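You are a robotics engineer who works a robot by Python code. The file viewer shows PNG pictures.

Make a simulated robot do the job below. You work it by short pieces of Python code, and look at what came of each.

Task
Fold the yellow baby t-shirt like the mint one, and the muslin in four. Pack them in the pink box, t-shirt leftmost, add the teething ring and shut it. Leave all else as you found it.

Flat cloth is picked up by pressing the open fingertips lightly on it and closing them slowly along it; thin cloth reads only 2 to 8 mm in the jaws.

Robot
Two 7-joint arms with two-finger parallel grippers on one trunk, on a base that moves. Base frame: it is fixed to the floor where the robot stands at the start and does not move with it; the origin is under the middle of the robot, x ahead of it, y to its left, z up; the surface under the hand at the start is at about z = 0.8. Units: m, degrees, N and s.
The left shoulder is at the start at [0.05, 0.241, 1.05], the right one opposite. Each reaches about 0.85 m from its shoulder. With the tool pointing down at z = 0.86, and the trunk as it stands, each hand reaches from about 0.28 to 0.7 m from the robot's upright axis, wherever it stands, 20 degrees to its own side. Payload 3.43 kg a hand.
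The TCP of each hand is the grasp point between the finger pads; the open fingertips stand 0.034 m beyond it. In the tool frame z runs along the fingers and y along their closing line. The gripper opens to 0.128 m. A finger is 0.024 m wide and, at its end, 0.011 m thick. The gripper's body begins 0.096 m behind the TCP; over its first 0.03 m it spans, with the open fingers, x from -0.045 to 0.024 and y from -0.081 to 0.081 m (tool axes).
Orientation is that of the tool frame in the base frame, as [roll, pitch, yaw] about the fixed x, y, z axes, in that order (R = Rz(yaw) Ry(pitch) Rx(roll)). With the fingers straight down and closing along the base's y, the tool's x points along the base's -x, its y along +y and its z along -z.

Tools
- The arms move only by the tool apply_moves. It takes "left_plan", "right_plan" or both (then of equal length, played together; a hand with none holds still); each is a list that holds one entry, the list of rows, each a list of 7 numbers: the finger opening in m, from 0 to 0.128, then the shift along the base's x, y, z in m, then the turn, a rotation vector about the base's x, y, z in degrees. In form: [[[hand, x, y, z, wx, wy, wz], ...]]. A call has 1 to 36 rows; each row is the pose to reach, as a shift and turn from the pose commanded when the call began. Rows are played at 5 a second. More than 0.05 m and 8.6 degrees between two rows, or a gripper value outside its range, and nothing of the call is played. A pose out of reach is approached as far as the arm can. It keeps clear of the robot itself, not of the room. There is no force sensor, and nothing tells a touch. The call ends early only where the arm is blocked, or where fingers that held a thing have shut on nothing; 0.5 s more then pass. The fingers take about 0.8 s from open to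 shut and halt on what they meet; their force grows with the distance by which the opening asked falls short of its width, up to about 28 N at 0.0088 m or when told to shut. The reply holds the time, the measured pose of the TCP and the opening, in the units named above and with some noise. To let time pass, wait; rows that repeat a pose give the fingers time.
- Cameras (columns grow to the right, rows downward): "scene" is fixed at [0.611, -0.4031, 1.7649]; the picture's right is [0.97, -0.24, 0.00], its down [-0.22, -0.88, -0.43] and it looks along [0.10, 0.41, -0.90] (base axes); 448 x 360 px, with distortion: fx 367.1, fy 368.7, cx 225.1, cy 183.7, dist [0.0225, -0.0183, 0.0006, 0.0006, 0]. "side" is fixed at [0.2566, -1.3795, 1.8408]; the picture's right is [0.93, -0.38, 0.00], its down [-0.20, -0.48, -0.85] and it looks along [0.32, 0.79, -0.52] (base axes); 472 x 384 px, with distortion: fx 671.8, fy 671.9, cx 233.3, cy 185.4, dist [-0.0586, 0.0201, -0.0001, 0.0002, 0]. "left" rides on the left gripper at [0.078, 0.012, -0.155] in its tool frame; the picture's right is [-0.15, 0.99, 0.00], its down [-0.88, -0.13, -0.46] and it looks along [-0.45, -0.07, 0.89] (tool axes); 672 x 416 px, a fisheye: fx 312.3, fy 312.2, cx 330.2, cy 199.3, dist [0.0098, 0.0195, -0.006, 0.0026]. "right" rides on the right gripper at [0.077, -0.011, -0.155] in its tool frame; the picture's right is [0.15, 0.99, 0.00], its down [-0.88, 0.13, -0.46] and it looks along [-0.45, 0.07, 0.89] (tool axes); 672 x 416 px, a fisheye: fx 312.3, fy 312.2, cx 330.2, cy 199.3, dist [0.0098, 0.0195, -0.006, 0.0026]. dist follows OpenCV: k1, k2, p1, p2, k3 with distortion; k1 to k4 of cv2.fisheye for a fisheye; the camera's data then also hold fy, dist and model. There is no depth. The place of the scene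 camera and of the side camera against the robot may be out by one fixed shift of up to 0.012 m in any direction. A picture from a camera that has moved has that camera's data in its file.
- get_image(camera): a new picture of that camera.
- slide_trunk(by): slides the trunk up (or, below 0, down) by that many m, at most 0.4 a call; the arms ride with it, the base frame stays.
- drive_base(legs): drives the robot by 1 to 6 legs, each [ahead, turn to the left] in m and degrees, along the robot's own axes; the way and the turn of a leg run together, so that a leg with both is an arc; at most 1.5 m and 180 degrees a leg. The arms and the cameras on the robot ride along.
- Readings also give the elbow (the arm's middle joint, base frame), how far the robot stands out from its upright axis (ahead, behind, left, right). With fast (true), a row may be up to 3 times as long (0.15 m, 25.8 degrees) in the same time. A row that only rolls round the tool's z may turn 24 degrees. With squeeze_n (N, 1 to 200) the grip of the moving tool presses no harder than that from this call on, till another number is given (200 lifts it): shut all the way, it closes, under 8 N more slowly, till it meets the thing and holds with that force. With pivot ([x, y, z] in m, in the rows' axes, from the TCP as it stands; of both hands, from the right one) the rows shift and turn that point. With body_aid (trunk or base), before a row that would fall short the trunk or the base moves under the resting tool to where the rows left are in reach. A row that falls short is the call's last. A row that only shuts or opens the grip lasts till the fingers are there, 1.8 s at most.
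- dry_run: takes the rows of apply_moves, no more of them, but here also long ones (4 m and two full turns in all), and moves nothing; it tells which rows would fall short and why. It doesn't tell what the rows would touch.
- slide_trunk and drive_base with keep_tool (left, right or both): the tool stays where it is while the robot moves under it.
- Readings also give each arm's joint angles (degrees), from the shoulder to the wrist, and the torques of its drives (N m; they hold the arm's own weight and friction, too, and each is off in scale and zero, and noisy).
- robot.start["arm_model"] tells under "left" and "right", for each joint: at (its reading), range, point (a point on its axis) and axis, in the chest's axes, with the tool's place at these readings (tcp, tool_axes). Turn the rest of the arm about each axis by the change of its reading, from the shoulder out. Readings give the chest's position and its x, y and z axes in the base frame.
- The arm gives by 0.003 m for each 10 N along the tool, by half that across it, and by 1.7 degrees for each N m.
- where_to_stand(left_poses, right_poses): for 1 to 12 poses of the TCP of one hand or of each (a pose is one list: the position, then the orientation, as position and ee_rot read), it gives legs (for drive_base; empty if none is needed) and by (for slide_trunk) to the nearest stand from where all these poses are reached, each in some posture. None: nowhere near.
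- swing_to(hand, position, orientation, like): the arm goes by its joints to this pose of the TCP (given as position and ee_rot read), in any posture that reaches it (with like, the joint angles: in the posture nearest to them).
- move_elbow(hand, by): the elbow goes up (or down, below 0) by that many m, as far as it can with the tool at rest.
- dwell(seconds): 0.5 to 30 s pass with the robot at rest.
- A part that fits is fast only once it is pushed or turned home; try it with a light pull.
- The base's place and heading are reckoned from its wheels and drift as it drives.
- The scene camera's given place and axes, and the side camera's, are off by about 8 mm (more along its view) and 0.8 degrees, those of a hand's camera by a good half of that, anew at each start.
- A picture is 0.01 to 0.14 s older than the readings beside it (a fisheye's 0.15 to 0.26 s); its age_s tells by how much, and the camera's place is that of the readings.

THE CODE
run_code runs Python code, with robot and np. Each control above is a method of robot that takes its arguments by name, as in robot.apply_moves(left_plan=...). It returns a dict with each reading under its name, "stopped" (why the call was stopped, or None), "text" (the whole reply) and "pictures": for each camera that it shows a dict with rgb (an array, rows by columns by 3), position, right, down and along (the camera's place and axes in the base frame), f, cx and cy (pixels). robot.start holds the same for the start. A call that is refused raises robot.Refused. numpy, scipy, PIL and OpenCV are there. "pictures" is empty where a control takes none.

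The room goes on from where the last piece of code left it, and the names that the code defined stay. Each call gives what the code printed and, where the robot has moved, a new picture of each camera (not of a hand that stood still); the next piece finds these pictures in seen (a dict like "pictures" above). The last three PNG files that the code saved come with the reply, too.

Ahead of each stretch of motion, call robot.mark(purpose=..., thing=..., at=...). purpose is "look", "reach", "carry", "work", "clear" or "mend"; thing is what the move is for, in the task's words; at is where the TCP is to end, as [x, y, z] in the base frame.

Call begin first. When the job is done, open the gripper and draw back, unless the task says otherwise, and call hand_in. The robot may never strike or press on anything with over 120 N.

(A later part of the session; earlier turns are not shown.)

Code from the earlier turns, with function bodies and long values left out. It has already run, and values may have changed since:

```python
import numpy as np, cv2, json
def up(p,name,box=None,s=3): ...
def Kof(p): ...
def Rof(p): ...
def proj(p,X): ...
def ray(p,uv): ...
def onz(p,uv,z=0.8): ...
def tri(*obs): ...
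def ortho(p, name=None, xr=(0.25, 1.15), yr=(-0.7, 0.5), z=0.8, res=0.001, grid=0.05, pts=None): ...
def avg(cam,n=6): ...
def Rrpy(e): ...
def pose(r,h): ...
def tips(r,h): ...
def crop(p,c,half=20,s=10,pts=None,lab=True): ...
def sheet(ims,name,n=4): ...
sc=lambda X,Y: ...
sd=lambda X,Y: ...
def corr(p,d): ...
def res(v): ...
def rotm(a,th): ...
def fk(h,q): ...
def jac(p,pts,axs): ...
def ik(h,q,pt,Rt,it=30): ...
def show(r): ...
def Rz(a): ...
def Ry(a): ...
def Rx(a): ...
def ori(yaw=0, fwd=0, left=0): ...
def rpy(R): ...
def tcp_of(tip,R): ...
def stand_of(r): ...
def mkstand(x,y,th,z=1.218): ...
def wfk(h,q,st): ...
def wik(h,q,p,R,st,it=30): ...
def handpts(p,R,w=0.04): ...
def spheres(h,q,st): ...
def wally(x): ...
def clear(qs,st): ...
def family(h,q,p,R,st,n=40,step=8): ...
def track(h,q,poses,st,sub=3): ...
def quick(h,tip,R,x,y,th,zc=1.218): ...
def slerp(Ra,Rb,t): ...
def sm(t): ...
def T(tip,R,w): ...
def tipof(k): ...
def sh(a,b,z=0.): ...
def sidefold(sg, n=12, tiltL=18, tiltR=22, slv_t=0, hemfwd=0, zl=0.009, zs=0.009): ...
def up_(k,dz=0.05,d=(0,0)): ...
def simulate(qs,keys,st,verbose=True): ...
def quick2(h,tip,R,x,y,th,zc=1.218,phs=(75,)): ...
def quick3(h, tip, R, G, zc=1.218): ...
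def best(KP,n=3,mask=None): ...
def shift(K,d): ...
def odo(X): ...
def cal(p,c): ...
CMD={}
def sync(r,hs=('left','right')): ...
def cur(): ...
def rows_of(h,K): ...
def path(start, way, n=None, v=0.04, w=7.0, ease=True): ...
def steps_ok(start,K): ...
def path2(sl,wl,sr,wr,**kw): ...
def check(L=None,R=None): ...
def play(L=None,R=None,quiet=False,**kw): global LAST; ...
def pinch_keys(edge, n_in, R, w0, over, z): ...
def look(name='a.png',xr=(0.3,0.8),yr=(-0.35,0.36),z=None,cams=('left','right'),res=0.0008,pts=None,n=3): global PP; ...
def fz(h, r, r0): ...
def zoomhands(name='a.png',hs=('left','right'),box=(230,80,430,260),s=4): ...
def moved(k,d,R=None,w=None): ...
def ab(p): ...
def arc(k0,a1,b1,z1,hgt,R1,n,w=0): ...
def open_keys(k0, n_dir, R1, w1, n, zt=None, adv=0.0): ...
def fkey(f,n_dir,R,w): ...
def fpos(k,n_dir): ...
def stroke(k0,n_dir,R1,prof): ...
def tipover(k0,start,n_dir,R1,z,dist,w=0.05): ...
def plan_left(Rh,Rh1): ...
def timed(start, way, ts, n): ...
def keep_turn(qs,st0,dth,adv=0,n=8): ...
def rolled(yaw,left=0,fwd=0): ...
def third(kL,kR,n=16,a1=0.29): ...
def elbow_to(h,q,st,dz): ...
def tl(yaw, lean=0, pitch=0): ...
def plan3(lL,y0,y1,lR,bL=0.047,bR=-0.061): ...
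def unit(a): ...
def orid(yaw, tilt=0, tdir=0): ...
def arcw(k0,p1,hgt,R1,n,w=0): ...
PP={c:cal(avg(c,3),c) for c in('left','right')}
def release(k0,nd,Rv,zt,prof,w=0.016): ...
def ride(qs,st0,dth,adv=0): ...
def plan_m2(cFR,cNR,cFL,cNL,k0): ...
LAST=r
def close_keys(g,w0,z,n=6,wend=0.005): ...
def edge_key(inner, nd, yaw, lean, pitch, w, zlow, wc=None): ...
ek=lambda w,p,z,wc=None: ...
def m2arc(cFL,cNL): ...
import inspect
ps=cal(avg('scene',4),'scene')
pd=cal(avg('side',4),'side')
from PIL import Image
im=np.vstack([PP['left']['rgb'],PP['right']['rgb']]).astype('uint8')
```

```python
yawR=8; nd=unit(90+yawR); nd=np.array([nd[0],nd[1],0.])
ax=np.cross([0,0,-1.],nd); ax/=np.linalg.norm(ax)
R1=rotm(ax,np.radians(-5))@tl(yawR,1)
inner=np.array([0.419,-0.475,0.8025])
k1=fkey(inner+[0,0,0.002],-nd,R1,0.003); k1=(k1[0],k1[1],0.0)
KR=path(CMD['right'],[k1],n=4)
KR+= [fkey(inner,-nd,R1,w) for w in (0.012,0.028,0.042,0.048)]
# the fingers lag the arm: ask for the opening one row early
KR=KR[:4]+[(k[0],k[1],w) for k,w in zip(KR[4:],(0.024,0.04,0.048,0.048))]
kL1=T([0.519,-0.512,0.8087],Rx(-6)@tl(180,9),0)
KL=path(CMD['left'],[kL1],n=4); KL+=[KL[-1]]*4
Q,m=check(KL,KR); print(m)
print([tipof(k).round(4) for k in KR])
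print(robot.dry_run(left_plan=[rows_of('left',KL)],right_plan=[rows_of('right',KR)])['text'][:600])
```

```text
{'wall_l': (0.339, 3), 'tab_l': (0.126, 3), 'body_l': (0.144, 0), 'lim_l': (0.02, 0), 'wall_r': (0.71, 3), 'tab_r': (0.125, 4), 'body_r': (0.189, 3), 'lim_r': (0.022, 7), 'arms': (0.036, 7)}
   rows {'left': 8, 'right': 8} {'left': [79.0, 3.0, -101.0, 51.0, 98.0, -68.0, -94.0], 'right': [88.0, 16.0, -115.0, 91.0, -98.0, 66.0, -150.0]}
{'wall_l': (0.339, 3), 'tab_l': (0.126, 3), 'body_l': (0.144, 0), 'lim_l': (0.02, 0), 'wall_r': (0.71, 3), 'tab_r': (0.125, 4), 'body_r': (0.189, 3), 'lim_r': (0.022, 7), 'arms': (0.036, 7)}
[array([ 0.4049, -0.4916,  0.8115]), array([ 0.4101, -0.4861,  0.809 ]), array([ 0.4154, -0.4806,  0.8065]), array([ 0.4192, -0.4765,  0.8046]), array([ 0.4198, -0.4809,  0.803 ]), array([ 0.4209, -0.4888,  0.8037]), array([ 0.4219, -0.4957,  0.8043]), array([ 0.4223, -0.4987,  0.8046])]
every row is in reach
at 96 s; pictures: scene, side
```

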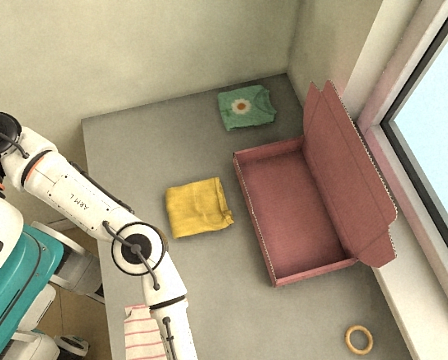

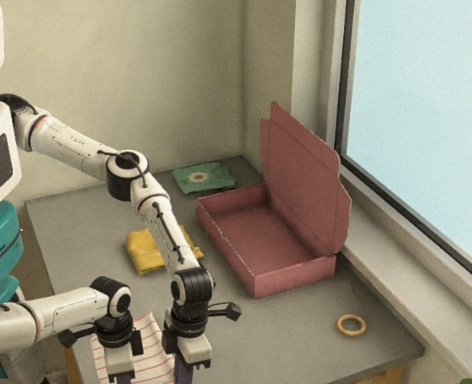

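```python
robot.mark(purpose='mend',thing='muslin',at=[float(v) for v in KR[-1][0]])
r=play(KL,KR)
look('a.png',(0.33,0.60),(-0.62,-0.40),0.801,('left','right'),0.0004)
zoomhands('b.png')
```

```text
left err mm [-0.1 -0.2  0.5] tip [ 0.519  -0.5122  0.8092] w 0.0047 tq [17.0, -1.77, 3.98, -0.42, 0.24, 0.14, 0.07]
   right err mm [-0.6  0.5  0.1] tip [ 0.4217 -0.4981  0.8047] w 0.0475 tq [13.07, 0.53, 5.97, -1.44, -0.34, 0.11, 0.09]
at 98 s; pictures: scene, right, left, side, a.png, b.png
```

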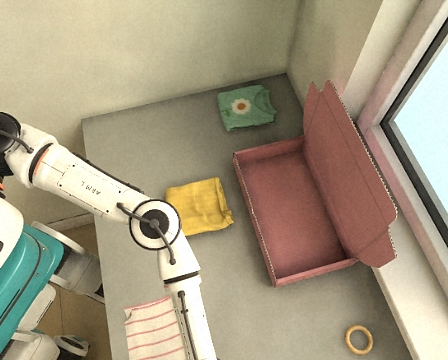

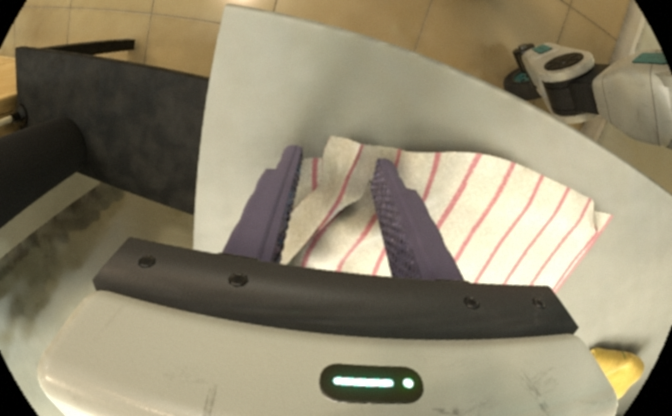

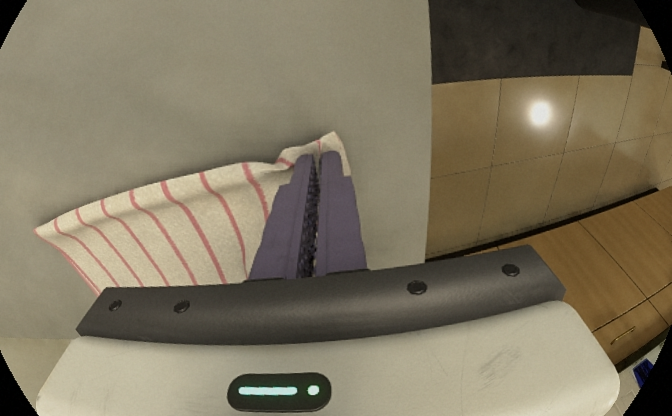

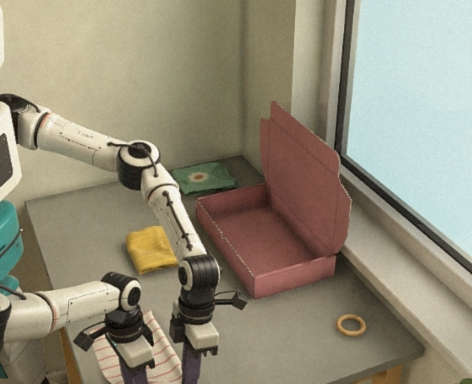

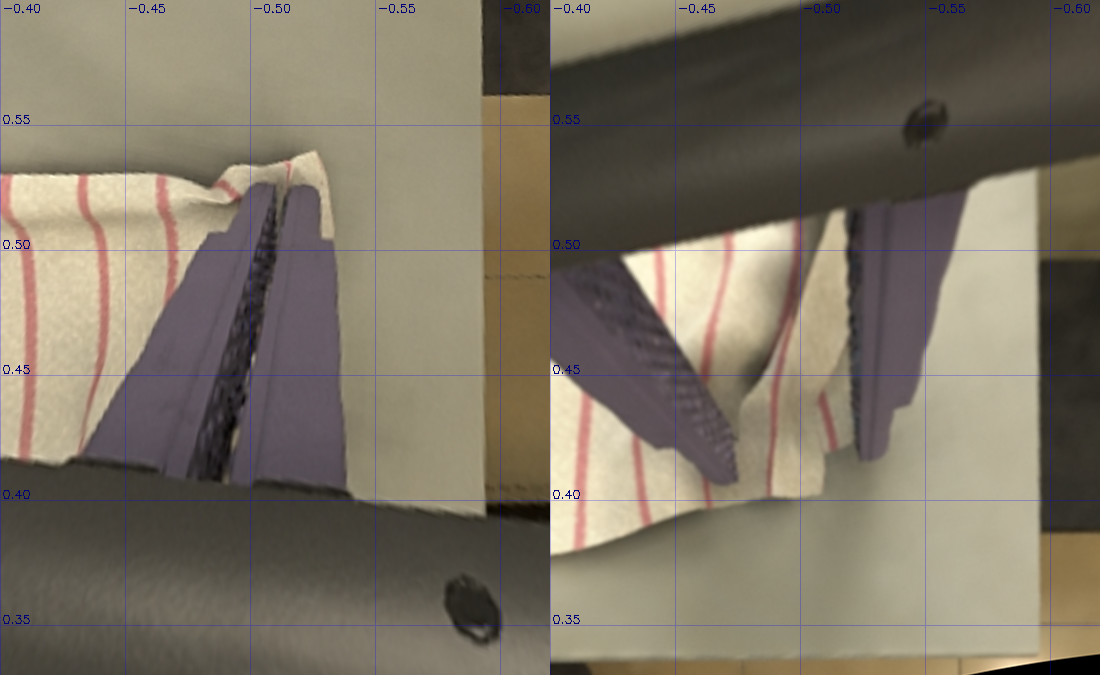

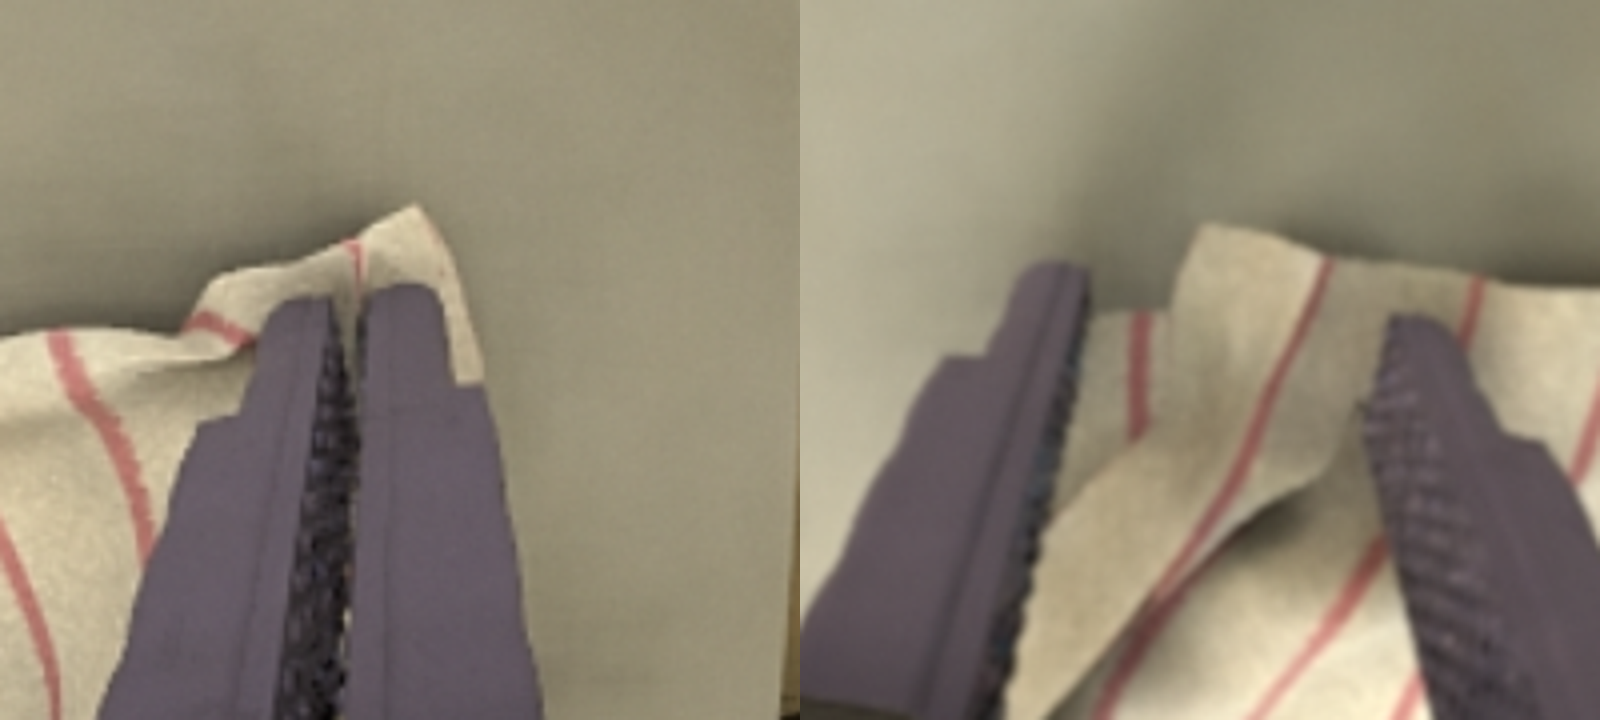

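```python
inn=np.array([0.428,-0.474]); w0=0.044
g=lambda w,z: edge_key(inn,nd,yawR,0,1.3,w,z)
ZL=0.7974
KR=[g(w0,0.803),g(w0,0.7995),g(w0,ZL),g(w0,ZL)]
KR+=close_keys(g,w0,ZL,n=8)
up1=T(tipof(KR[-1])+[-0.004,0.002,0.006],tl(5,2),0); up2=T(tipof(KR[-1])+[-0.012,0.005,0.015],tl(2,4),0)
KR+=[up1,up2]
Q,m=check(None,KR)
robot.mark(purpose='mend',thing='muslin',at=[float(v) for v in KR[-1][0]])
r=play(None,KR)
look('a.png',(0.33,0.60),(-0.62,-0.40),0.801,('left','right'),0.0004)
zoomhands('b.png')
```

```text
{'wall_l': (0.339, 0), 'tab_l': (0.127, 0), 'body_l': (0.159, 0), 'lim_l': (0.026, 0), 'wall_r': (0.711, 12), 'tab_r': (0.123, 12), 'body_r': (0.19, 12), 'lim_r': (0.012, 2), 'arms': (0.021, 0)}
   rows {'right': 16} {'right': [88.0, 20.0, -113.0, 96.0, -97.0, 63.0, -143.0]}
   right err mm [ 1.1 -0.7  0.4] tip [ 0.4177 -0.4724  0.8131] w 0.0031 tq [11.03, -0.43, 5.54, 0.36, 0.73, 0.41, 0.07]
at 102 s; pictures: scene, right, side, a.png, b.png
```

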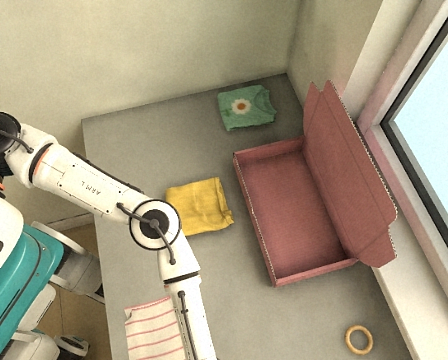

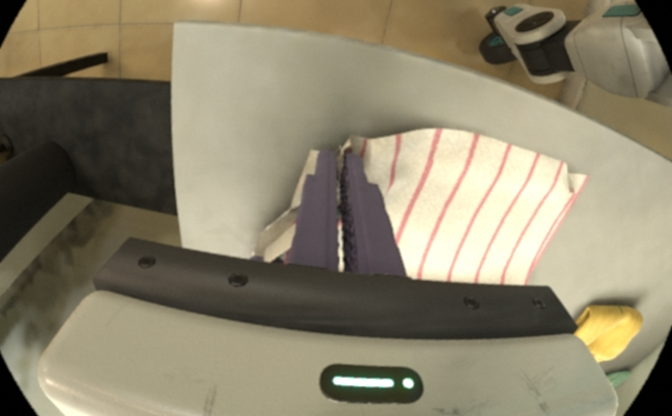

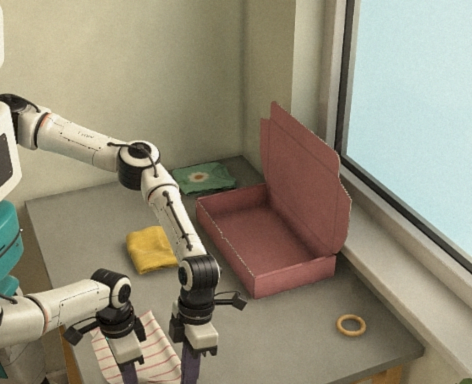

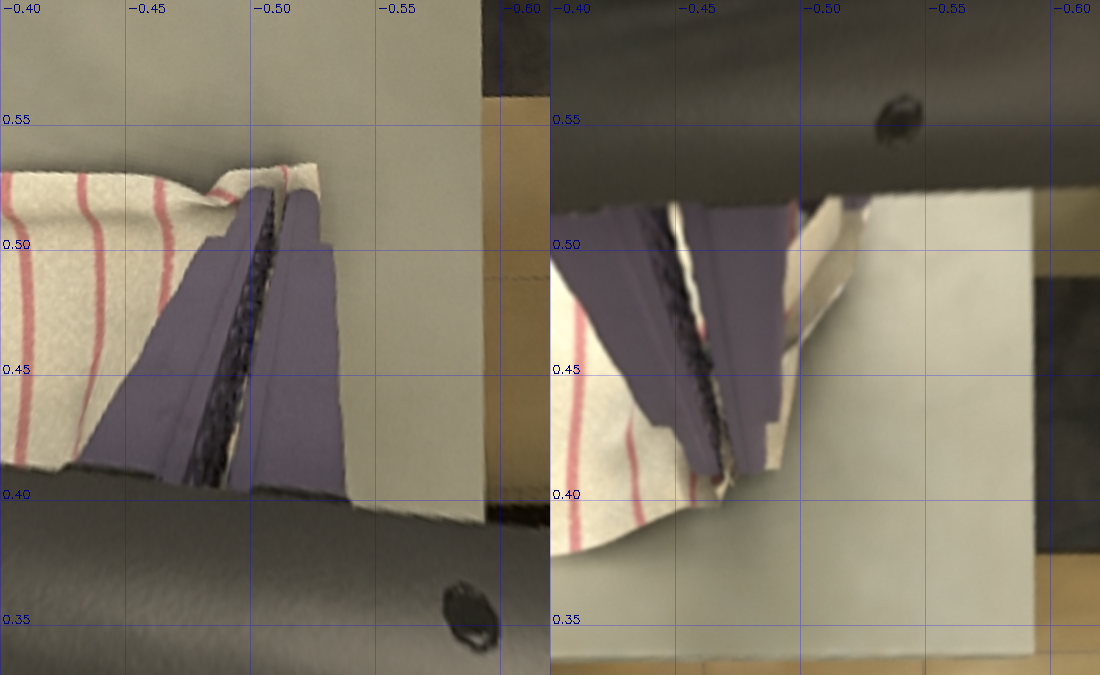

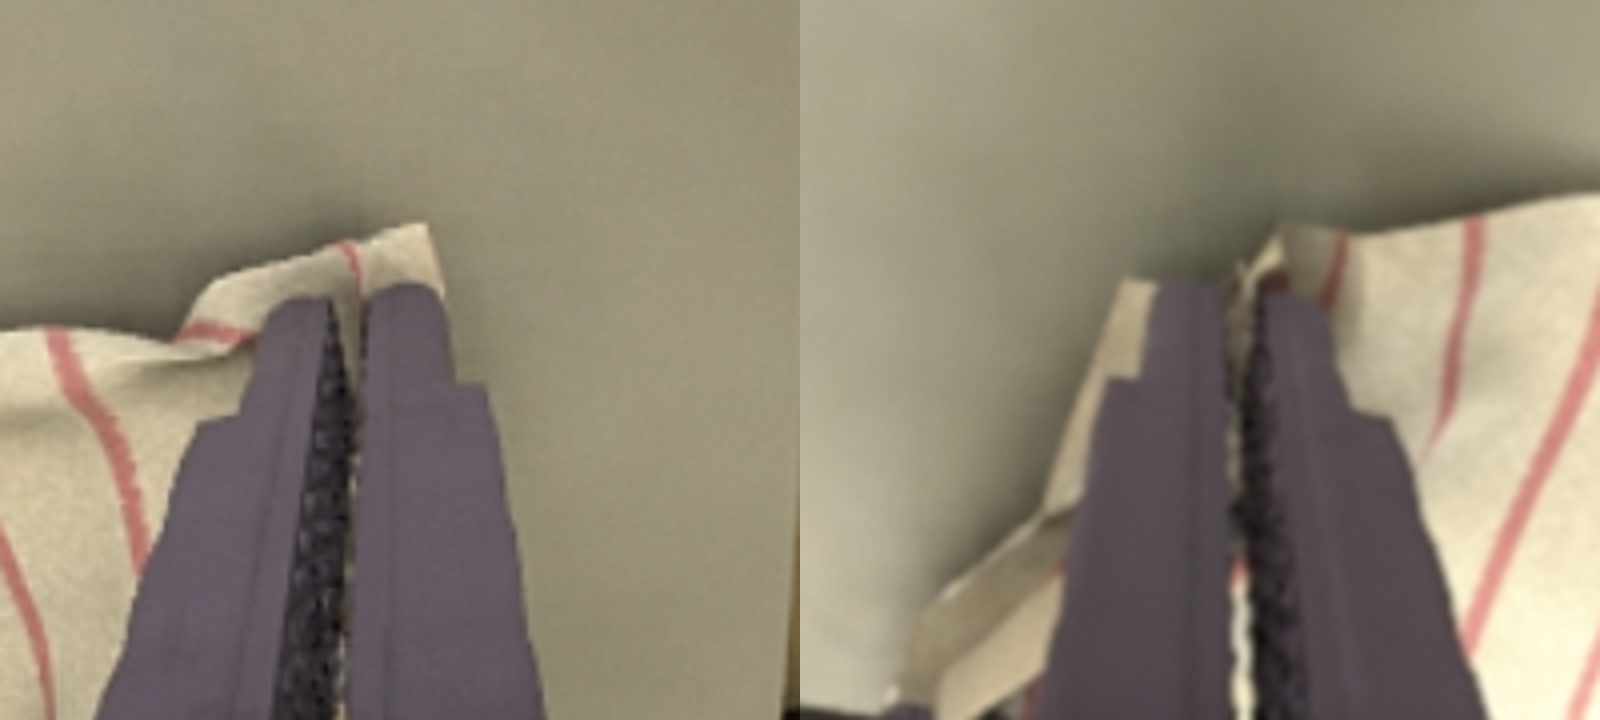

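```python
cFL=np.array([0.519,-0.253]); cNL=np.array([0.374,-0.245])
sheet([ortho(PP[c],None,xr=(0.33,0.60),yr=(-0.56,-0.2),z=0.802,res=0.0005,pts=[[*cFL,0.802],[*cNL,0.802]]) for c in('left','right')],'a.png',2)
kL,kR=CMD['left'],CMD['right']
AL=arcw(kL,[cFL[0]-0.015,cFL[1]-0.036,0.821],0.104,Rx(-14)@tl(180,4),14)
AR=arcw(kR,[cNL[0]+0.019,cNL[1]-0.049,0.815],0.092,Rx(-14)@tl(8,9),14)
Q,m=check(AL,AR)
for a,b in zip(AL,AR): print(tipof(a).round(3),tipof(b).round(3),np.linalg.norm(tipof(a)-tipof(b)).round(3))
print(robot.dry_run(left_plan=[rows_of('left',AL)],right_plan=[rows_of('right',AR)])['text'][:600])
```

```text
{'wall_l': (0.265, 13), 'tab_l': (0.128, 13), 'body_l': (0.165, 0), 'lim_l': (0.024, 12), 'wall_r': (0.533, 13), 'tab_r': (0.12, 13), 'body_r': (0.055, 13), 'lim_r': (0.01, 13), 'arms': (0.05, 0)}
   rows {'left': 14, 'right': 14} {'left': [83.0, 51.0, -111.0, 120.0, 71.0, -56.0, -67.0], 'right': [89.0, -13.0, -117.0, 104.0, -109.0, 75.0, -106.0]}
[ 0.519 -0.509  0.828] [ 0.416 -0.469  0.83 ] 0.11
[ 0.518 -0.501  0.847] [ 0.415 -0.463  0.846] 0.11
[ 0.517 -0.488  0.864] [ 0.414 -0.452  0.86 ] 0.11
[ 0.516 -0.47   0.879] [ 0.412 -0.438  0.873] 0.109
[ 0.515 -0.449  0.891] [ 0.41  -0.421  0.882] 0.109
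[ 0.513 -0.425  0.898] [ 0.407 -0.402  0.888] 0.109
[ 0.512 -0.4    0.902] [ 0.405 -0.383  0.89 ] 0.109
[ 0.51  -0.376  0.901] [ 0.402 -0.363  0.888] 0.109
[ 0.508 -0.352  0.896] [ 0.4   -0.344  0.883] 0.11
[ 0.507 -0.331  0.887] [ 0.397 -0.327  0.874] 0.11
[ 0.506 -0.313  0.874] [ 0.396 -0.313  0.862] 0.111
[ 0.505 -0.3    0.858] [ 0.394 -0.303  0.848] 0.111
[ 0.504 -0.292  0.84 ] [ 0.393 -0.296  0.832] 0.111
[ 0.504 -0.289  0.821] [ 0.393 -0.294  0.815] 0.111
every row is in reach
at 102 s; pictures: scene, side, a.png
```

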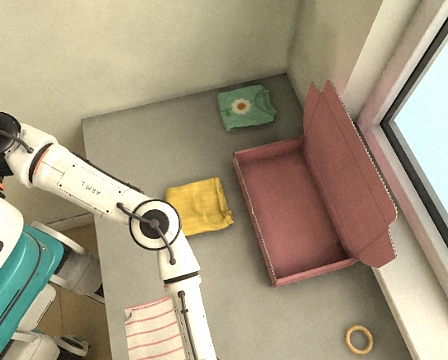

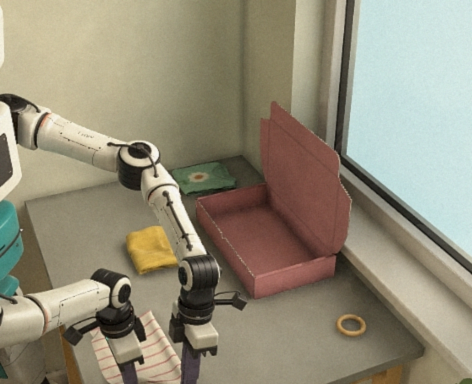

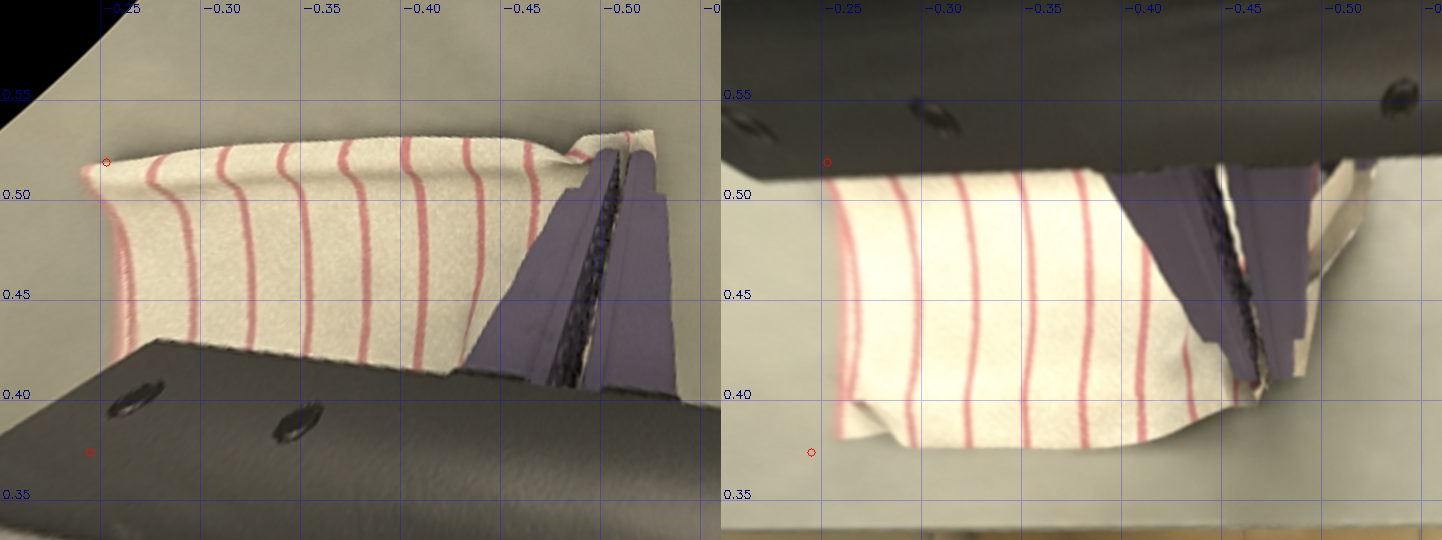

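```python
AL=arcw(kL,[0.502,-0.295,0.821],0.102,Rx(-14)@tl(180,4),14)
AR=arcw(kR,[0.397,-0.305,0.815],0.090,Rx(-14)@tl(6,9),14)
Q,m=check(AL,AR)
robot.mark(purpose='work',thing='muslin',at=[float(v) for v in AR[-1][0]])
r=play(AL,AR)
look('a.png',(0.33,0.58),(-0.48,-0.2),0.804,('left','right'),0.0004)
zoomhands('b.png',box=(180,60,480,290),s=3)
```

```text
{'wall_l': (0.272, 13), 'tab_l': (0.128, 13), 'body_l': (0.165, 0), 'lim_l': (0.024, 12), 'wall_r': (0.544, 13), 'tab_r': (0.12, 13), 'body_r': (0.063, 13), 'lim_r': (0.012, 13), 'arms': (0.049, 5)}
   rows {'left': 14, 'right': 14} {'left': [83.0, 50.0, -110.0, 119.0, 71.0, -56.0, -66.0], 'right': [89.0, -11.0, -117.0, 104.0, -110.0, 75.0, -106.0]}
   left err mm [0.  0.4 0.1] tip [ 0.5021 -0.2945  0.8211] w 0.0018 tq [11.32, -0.68, 4.51, 0.33, -0.05, 0.11, 0.13]
   right err mm [0.5 0.5 0.1] tip [ 0.3976 -0.3046  0.8151] w 0.0029 tq [9.16, 0.03, 5.41, -0.82, -0.29, 0.39, 0.09]
at 105 s; pictures: scene, right, left, side, a.png, b.png
```

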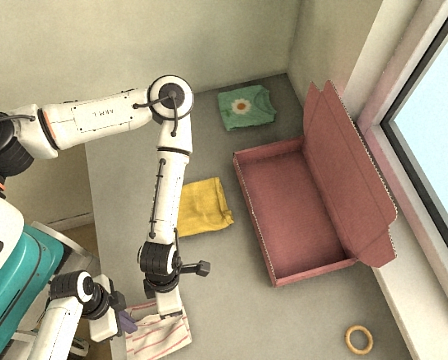

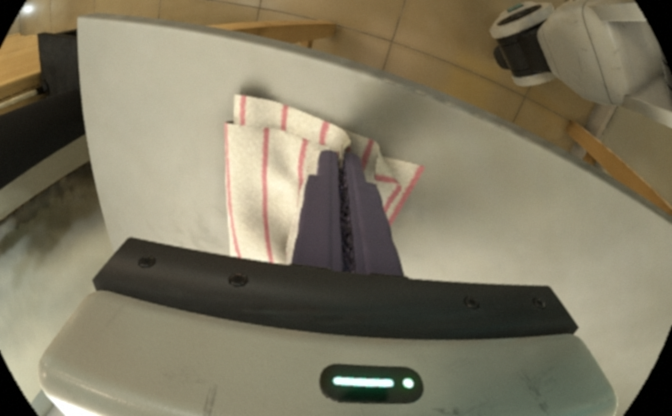

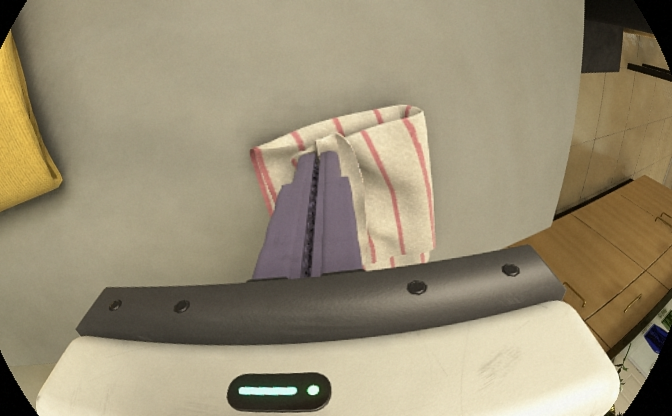

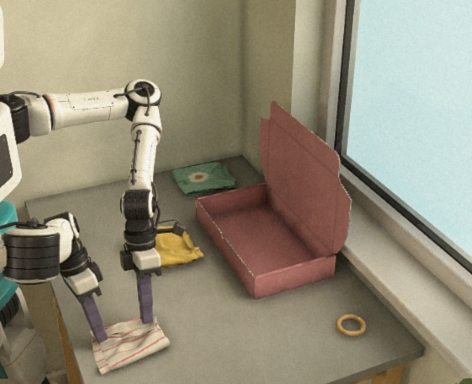

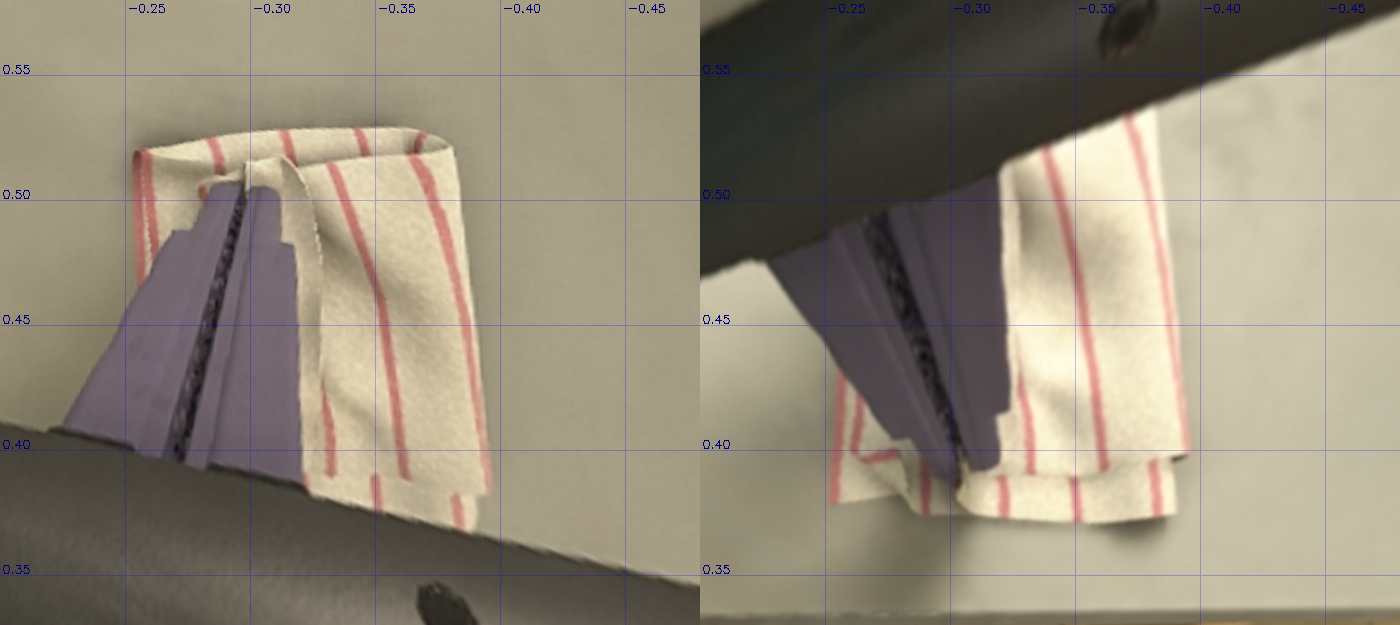

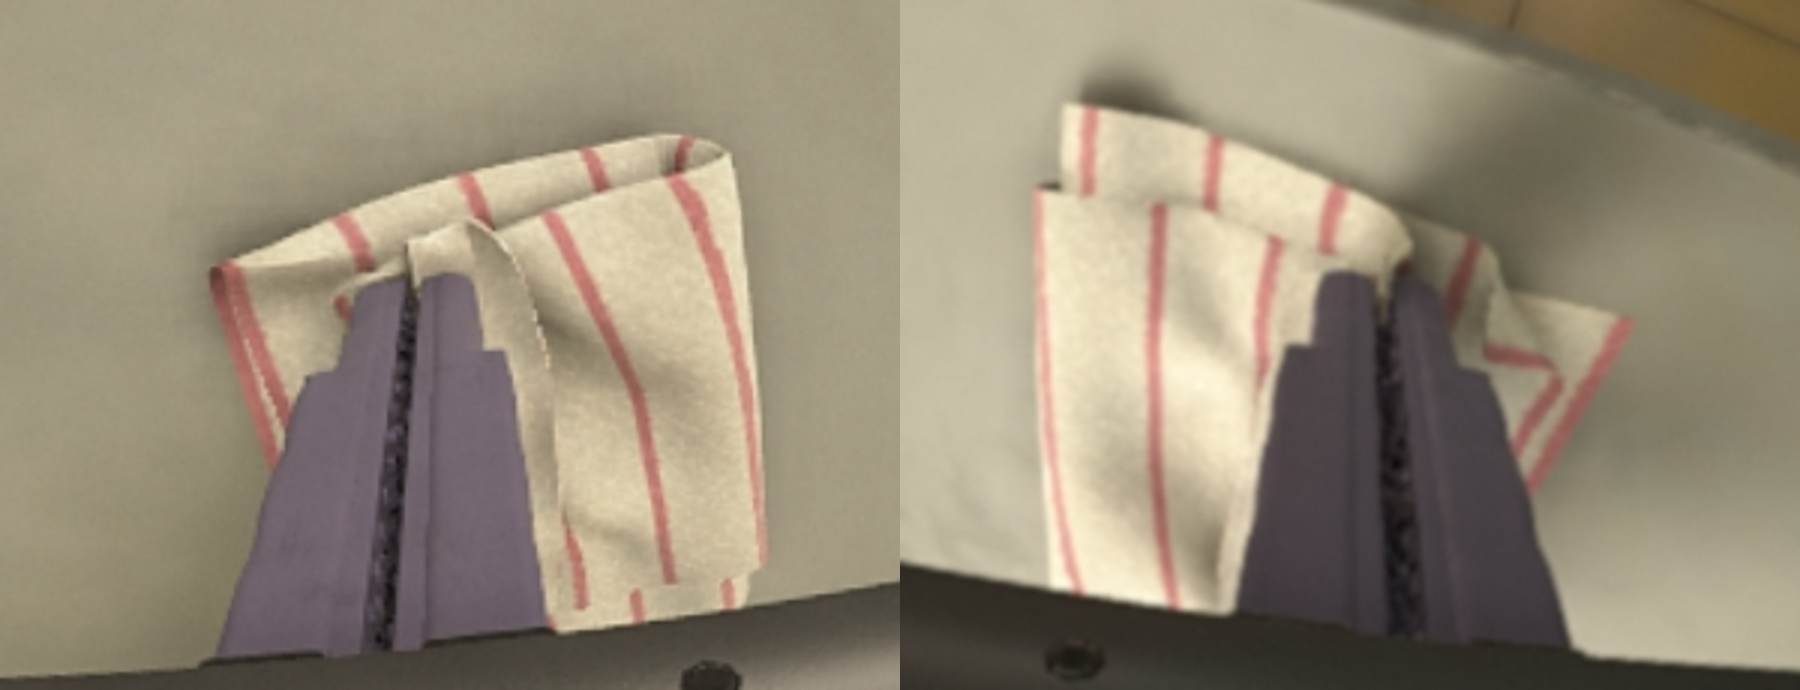

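```python
nd=np.array([0,1.,0])
profL=[(0.009,0.821),(0.019,0.820),(0.029,0.819),(0.039,0.819),(0.047,0.824),(0.052,0.845),(0.054,0.87)]
profR=[(0.011,0.810),(0.023,0.810),(0.035,0.810),(0.047,0.810),(0.056,0.815),(0.060,0.838),(0.060,0.865)]
L=release(CMD['left'],nd,tl(180,3),0.821,profL,w=0.018); R=release(CMD['right'],nd,tl(4,6),0.811,profR,w=0.018)
Q,m=check(L,R)
assert m['arms'][0]>0.015 and m['body_r'][0]>0.03
robot.mark(purpose='clear',thing='muslin',at=[float(v) for v in R[-1][0]])
r=play(L,R)
look('a.png',(0.33,0.58),(-0.46,-0.18),0.804,('left','right'),0.0004)
up(avg('side',6),'c.png',box=(70,280,220,384),s=8)
```

```text
{'wall_l': (0.269, 9), 'tab_l': (0.136, 0), 'body_l': (0.203, 9), 'lim_l': (0.02, 9), 'wall_r': (0.514, 9), 'tab_r': (0.127, 0), 'body_r': (0.05, 8), 'lim_r': (0.013, 7), 'arms': (0.04, 9)}
   rows {'left': 10, 'right': 10} {'left': [95.0, 50.0, -112.0, 124.0, 85.0, -72.0, -67.0], 'right': [91.0, -10.0, -107.0, 105.0, -99.0, 72.0, -107.0]}
   left err mm [0.  0.2 0.6] tip [ 0.502  -0.2313  0.8706] w 0.0178 tq [10.78, -1.2, 4.56, -0.44, 0.21, -0.11, 0.04]
   right err mm [-0.1 -0.6  0.1] tip [ 0.3967 -0.236   0.8651] w 0.0178 tq [9.73, 0.51, 6.77, -0.45, -0.2, 0.07, 0.03]
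at 108 s; pictures: scene, right, left, side, a.png, c.png
```

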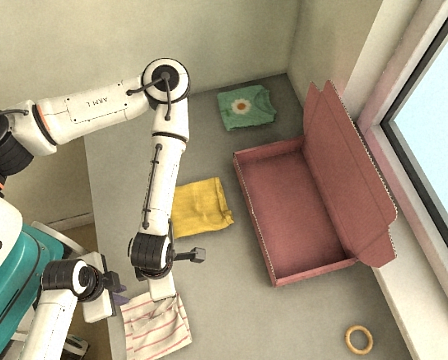

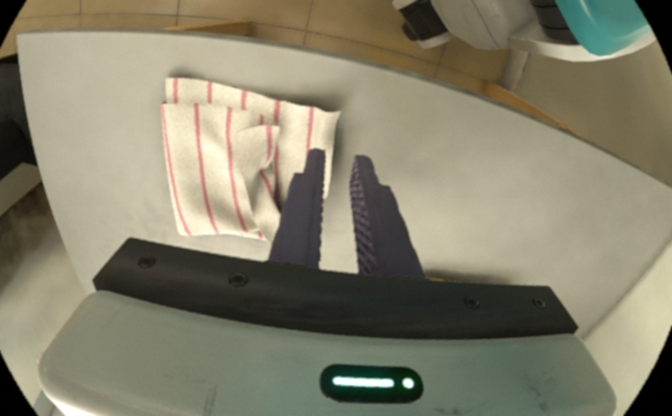

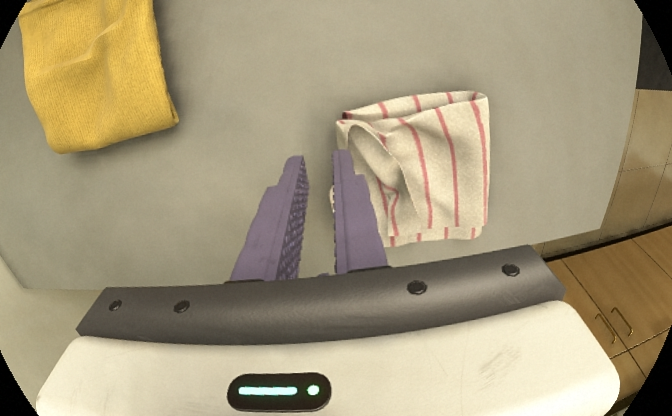

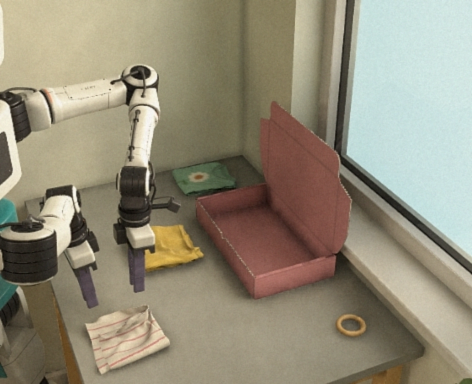

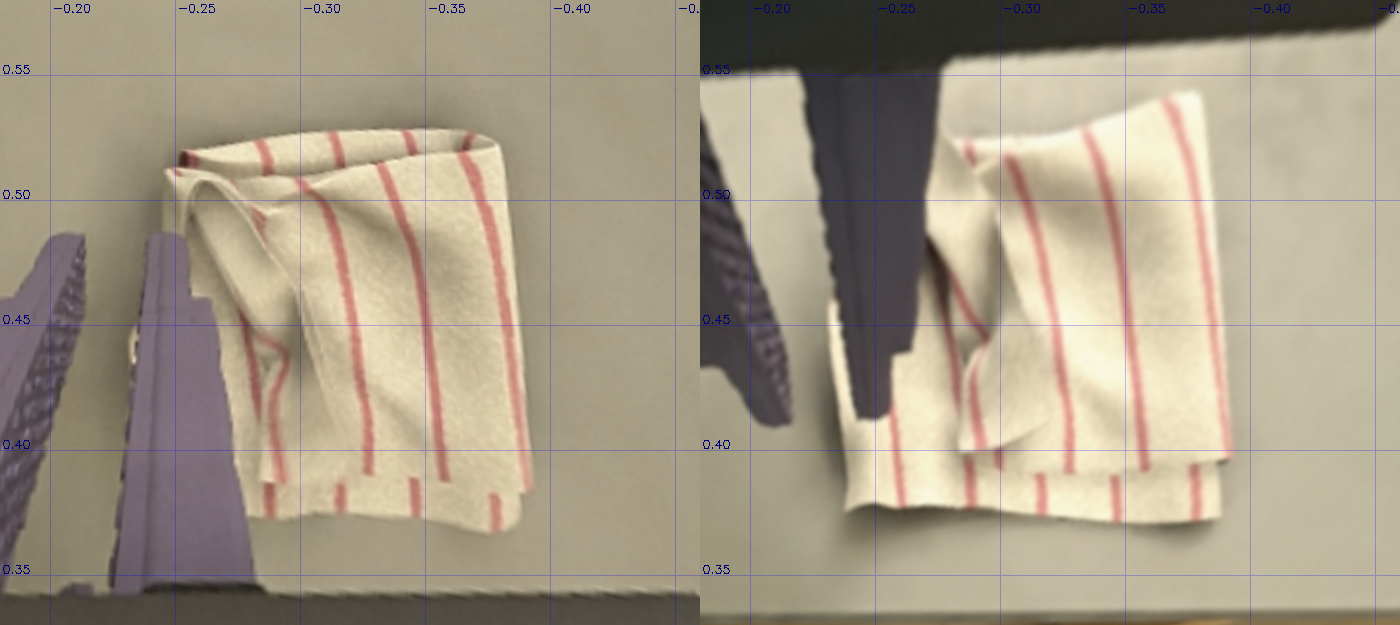

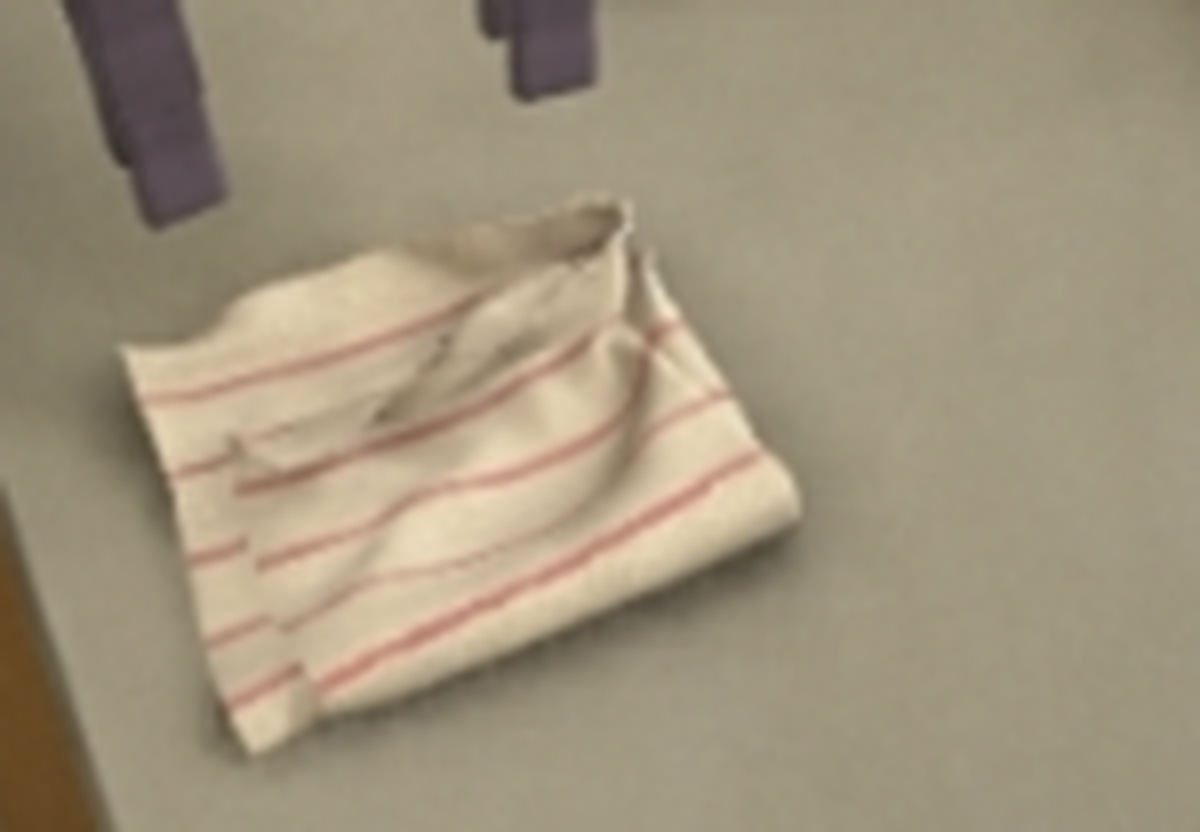

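```python
PP={c:cal(avg(c,8),c) for c in('left','right')}
up(PP['left'],'a.png',box=(320,80,500,260),s=6)
up(PP['right'],'b.png',box=(150,65,350,250),s=6)
```

```text
at 108 s; pictures: a.png, b.png
```

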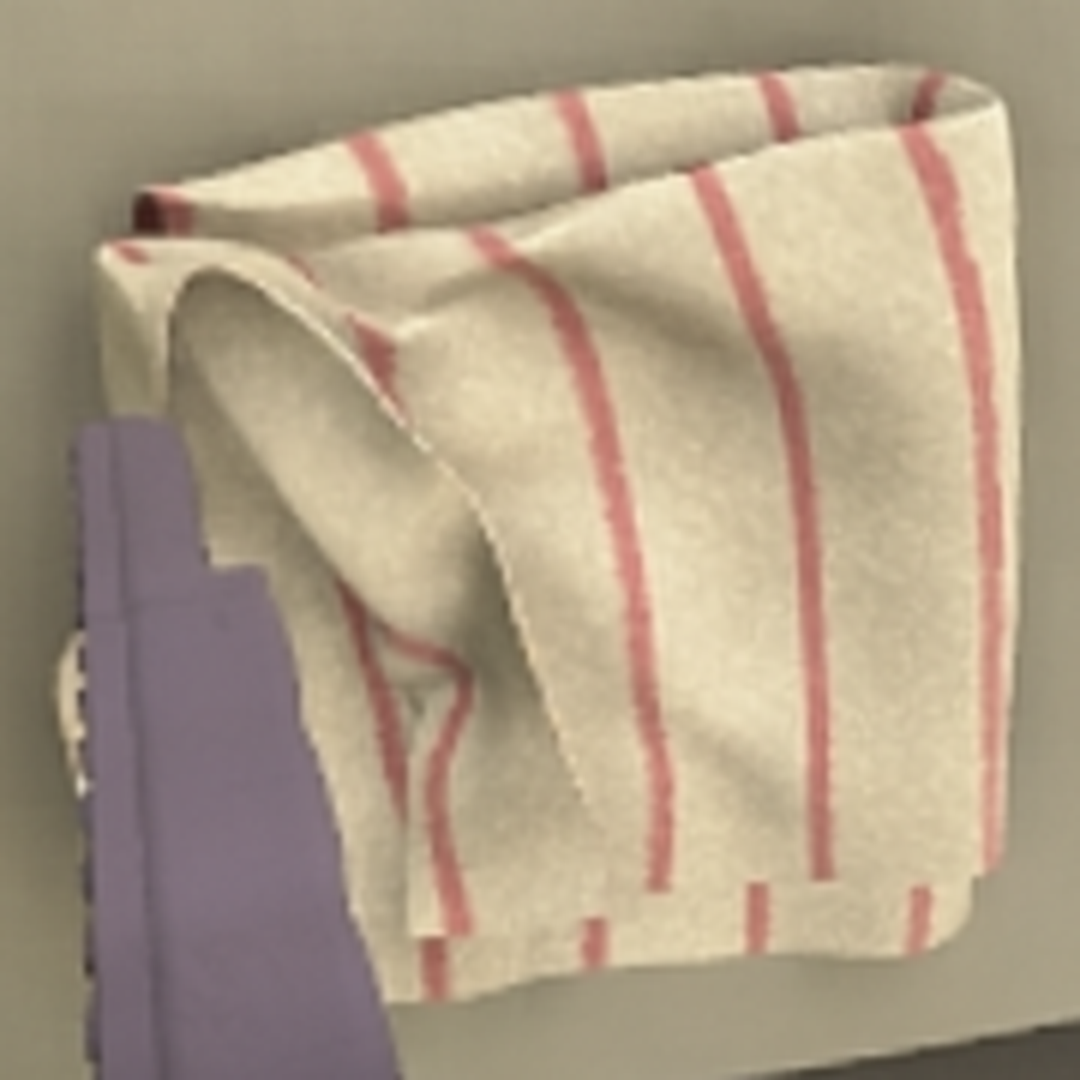

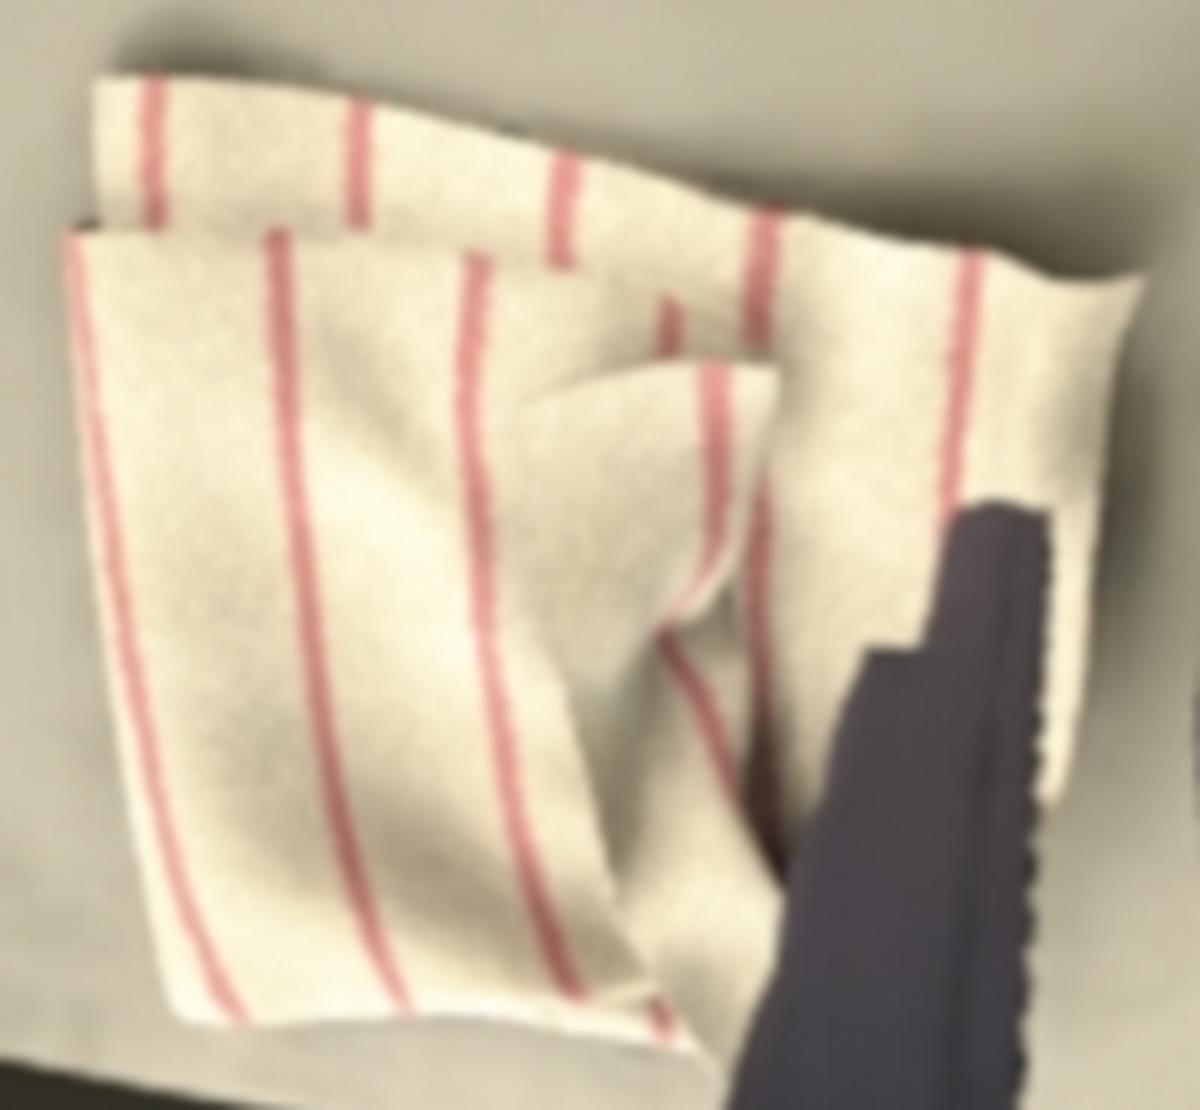

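```python
lp=lambda u,v:(PP['left'],(320+u/6-0.5,80+v/6-0.5)); rp=lambda u,v:(PP['right'],(150+u/6-0.5,65+v/6-0.5))
for nm,a,b in [('top s7 near end',(822,880),(277,230)),('top s8 near end',(658,891),(479,254)),('flap stripe near end',(457,936),(714,362)),('flap fold corner',(410,936),(778,368)),
   ('flap stripe kink',(470,680),(662,632)),('flap edge kink',(482,512),(618,897)),('flap free corner',(625,895),(520,408)),
   ('inner s near',(433,1000),(766,210)),('inner s2',(594,967),(566,152)),('top s8 far',(505,255),(577,998)),('top s7 far',(705,172),(405,1012)),('top s6 far',(915,128),(240,1020))]:
    print(nm,tri(lp(*a),rp(*b)))
```

```text
top s7 near end (array([ 0.3905, -0.3563,  0.8077]), [0.0002, 0.0002])
top s8 near end (array([ 0.3905, -0.3273,  0.8041]), [0.0002, 0.0002])
flap stripe near end (array([ 0.3957, -0.2903,  0.8152]), [0.0006, 0.0006])
flap fold corner (array([ 0.3955, -0.2824,  0.8134]), [0.0002, 0.0002])
flap stripe kink (array([ 0.4404, -0.2938,  0.81  ]), [0.0001, 0.0001])
flap edge kink (array([ 0.4764, -0.2933,  0.8268]), [0.0002, 0.0002])
flap free corner (array([ 0.4046, -0.3155,  0.8217]), [0.0005, 0.0005])
inner s near (array([ 0.3762, -0.2875,  0.8075]), [0.0009, 0.0009])
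inner s2 (array([ 0.3745, -0.3169,  0.8027]), [0.0004, 0.0004])
top s8 far (array([ 0.5083, -0.3006,  0.8145]), [0.0002, 0.0002])
top s7 far (array([ 0.5178, -0.3293,  0.816 ]), [0.0008, 0.0008])
top s6 far (array([ 0.5234, -0.3579,  0.8211]), [0.0006, 0.0006])
at 108 s; pictures: none, as the robot has not moved
```

```python
RL=tl(180,9); RR=tl(2,9)
wayL=[T([0.488,-0.285,0.862],tl(180,6),0.0),T([0.479,-0.322,0.840],RL,0),T([0.478,-0.322,0.819],RL,0),T([0.478,-0.305,0.8165],RL,0),T([0.478,-0.245,0.8165],RL,0),T([0.479,-0.228,0.823],RL,0),T([0.490,-0.215,0.87],tl(180,6),0)]
wayR=[T([0.402,-0.300,0.856],tl(3,8),0.0),T([0.409,-0.340,0.834],RR,0),T([0.410,-0.340,0.813],RR,0),T([0.410,-0.323,0.8105],RR,0),T([0.410,-0.258,0.8105],RR,0),T([0.409,-0.240,0.817],RR,0),T([0.402,-0.232,0.862],tl(2,7),0)]
ts=[2,4,5.5,7,12,13.3,15]
L=timed(CMD['left'],wayL,ts,15); R=timed(CMD['right'],wayR,ts,15)
Q,m=check(L,R)
assert m['arms'][0]>0.012 and m['body_r'][0]>0.03
robot.mark(purpose='work',thing='muslin',at=[float(v) for v in R[-1][0]])
r=play(L,R)
look('a.png',(0.33,0.58),(-0.46,-0.18),0.806,('left','right'),0.0004)
up(avg('side',6),'c.png',box=(70,280,220,384),s=8)
```

```text
{'wall_l': (0.251, 14), 'tab_l': (0.139, 11), 'body_l': (0.194, 13), 'lim_l': (0.018, 14), 'wall_r': (0.511, 14), 'tab_r': (0.133, 11), 'body_r': (0.047, 14), 'lim_r': (0.013, 13), 'arms': (0.027, 11)}
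   rows {'left': 15, 'right': 15} {'left': [93.0, 54.0, -112.0, 126.0, 86.0, -71.0, -69.0], 'right': [89.0, -10.0, -106.0, 104.0, -103.0, 73.0, -105.0]}
   left err mm [ 0.4  0.7 -0.2] tip [ 0.4904 -0.2145  0.8698] w 0.0 tq [9.71, -0.69, 4.76, 0.07, 0.3, -0.04, 0.03]
   right err mm [ 0.1  0.4 -0. ] tip [ 0.4021 -0.2317  0.8619] w 0.0 tq [9.01, -0.56, 6.56, -0.79, -0.21, 0.05, 0.06]
at 111 s; pictures: scene, right, left, side, a.png, c.png
```

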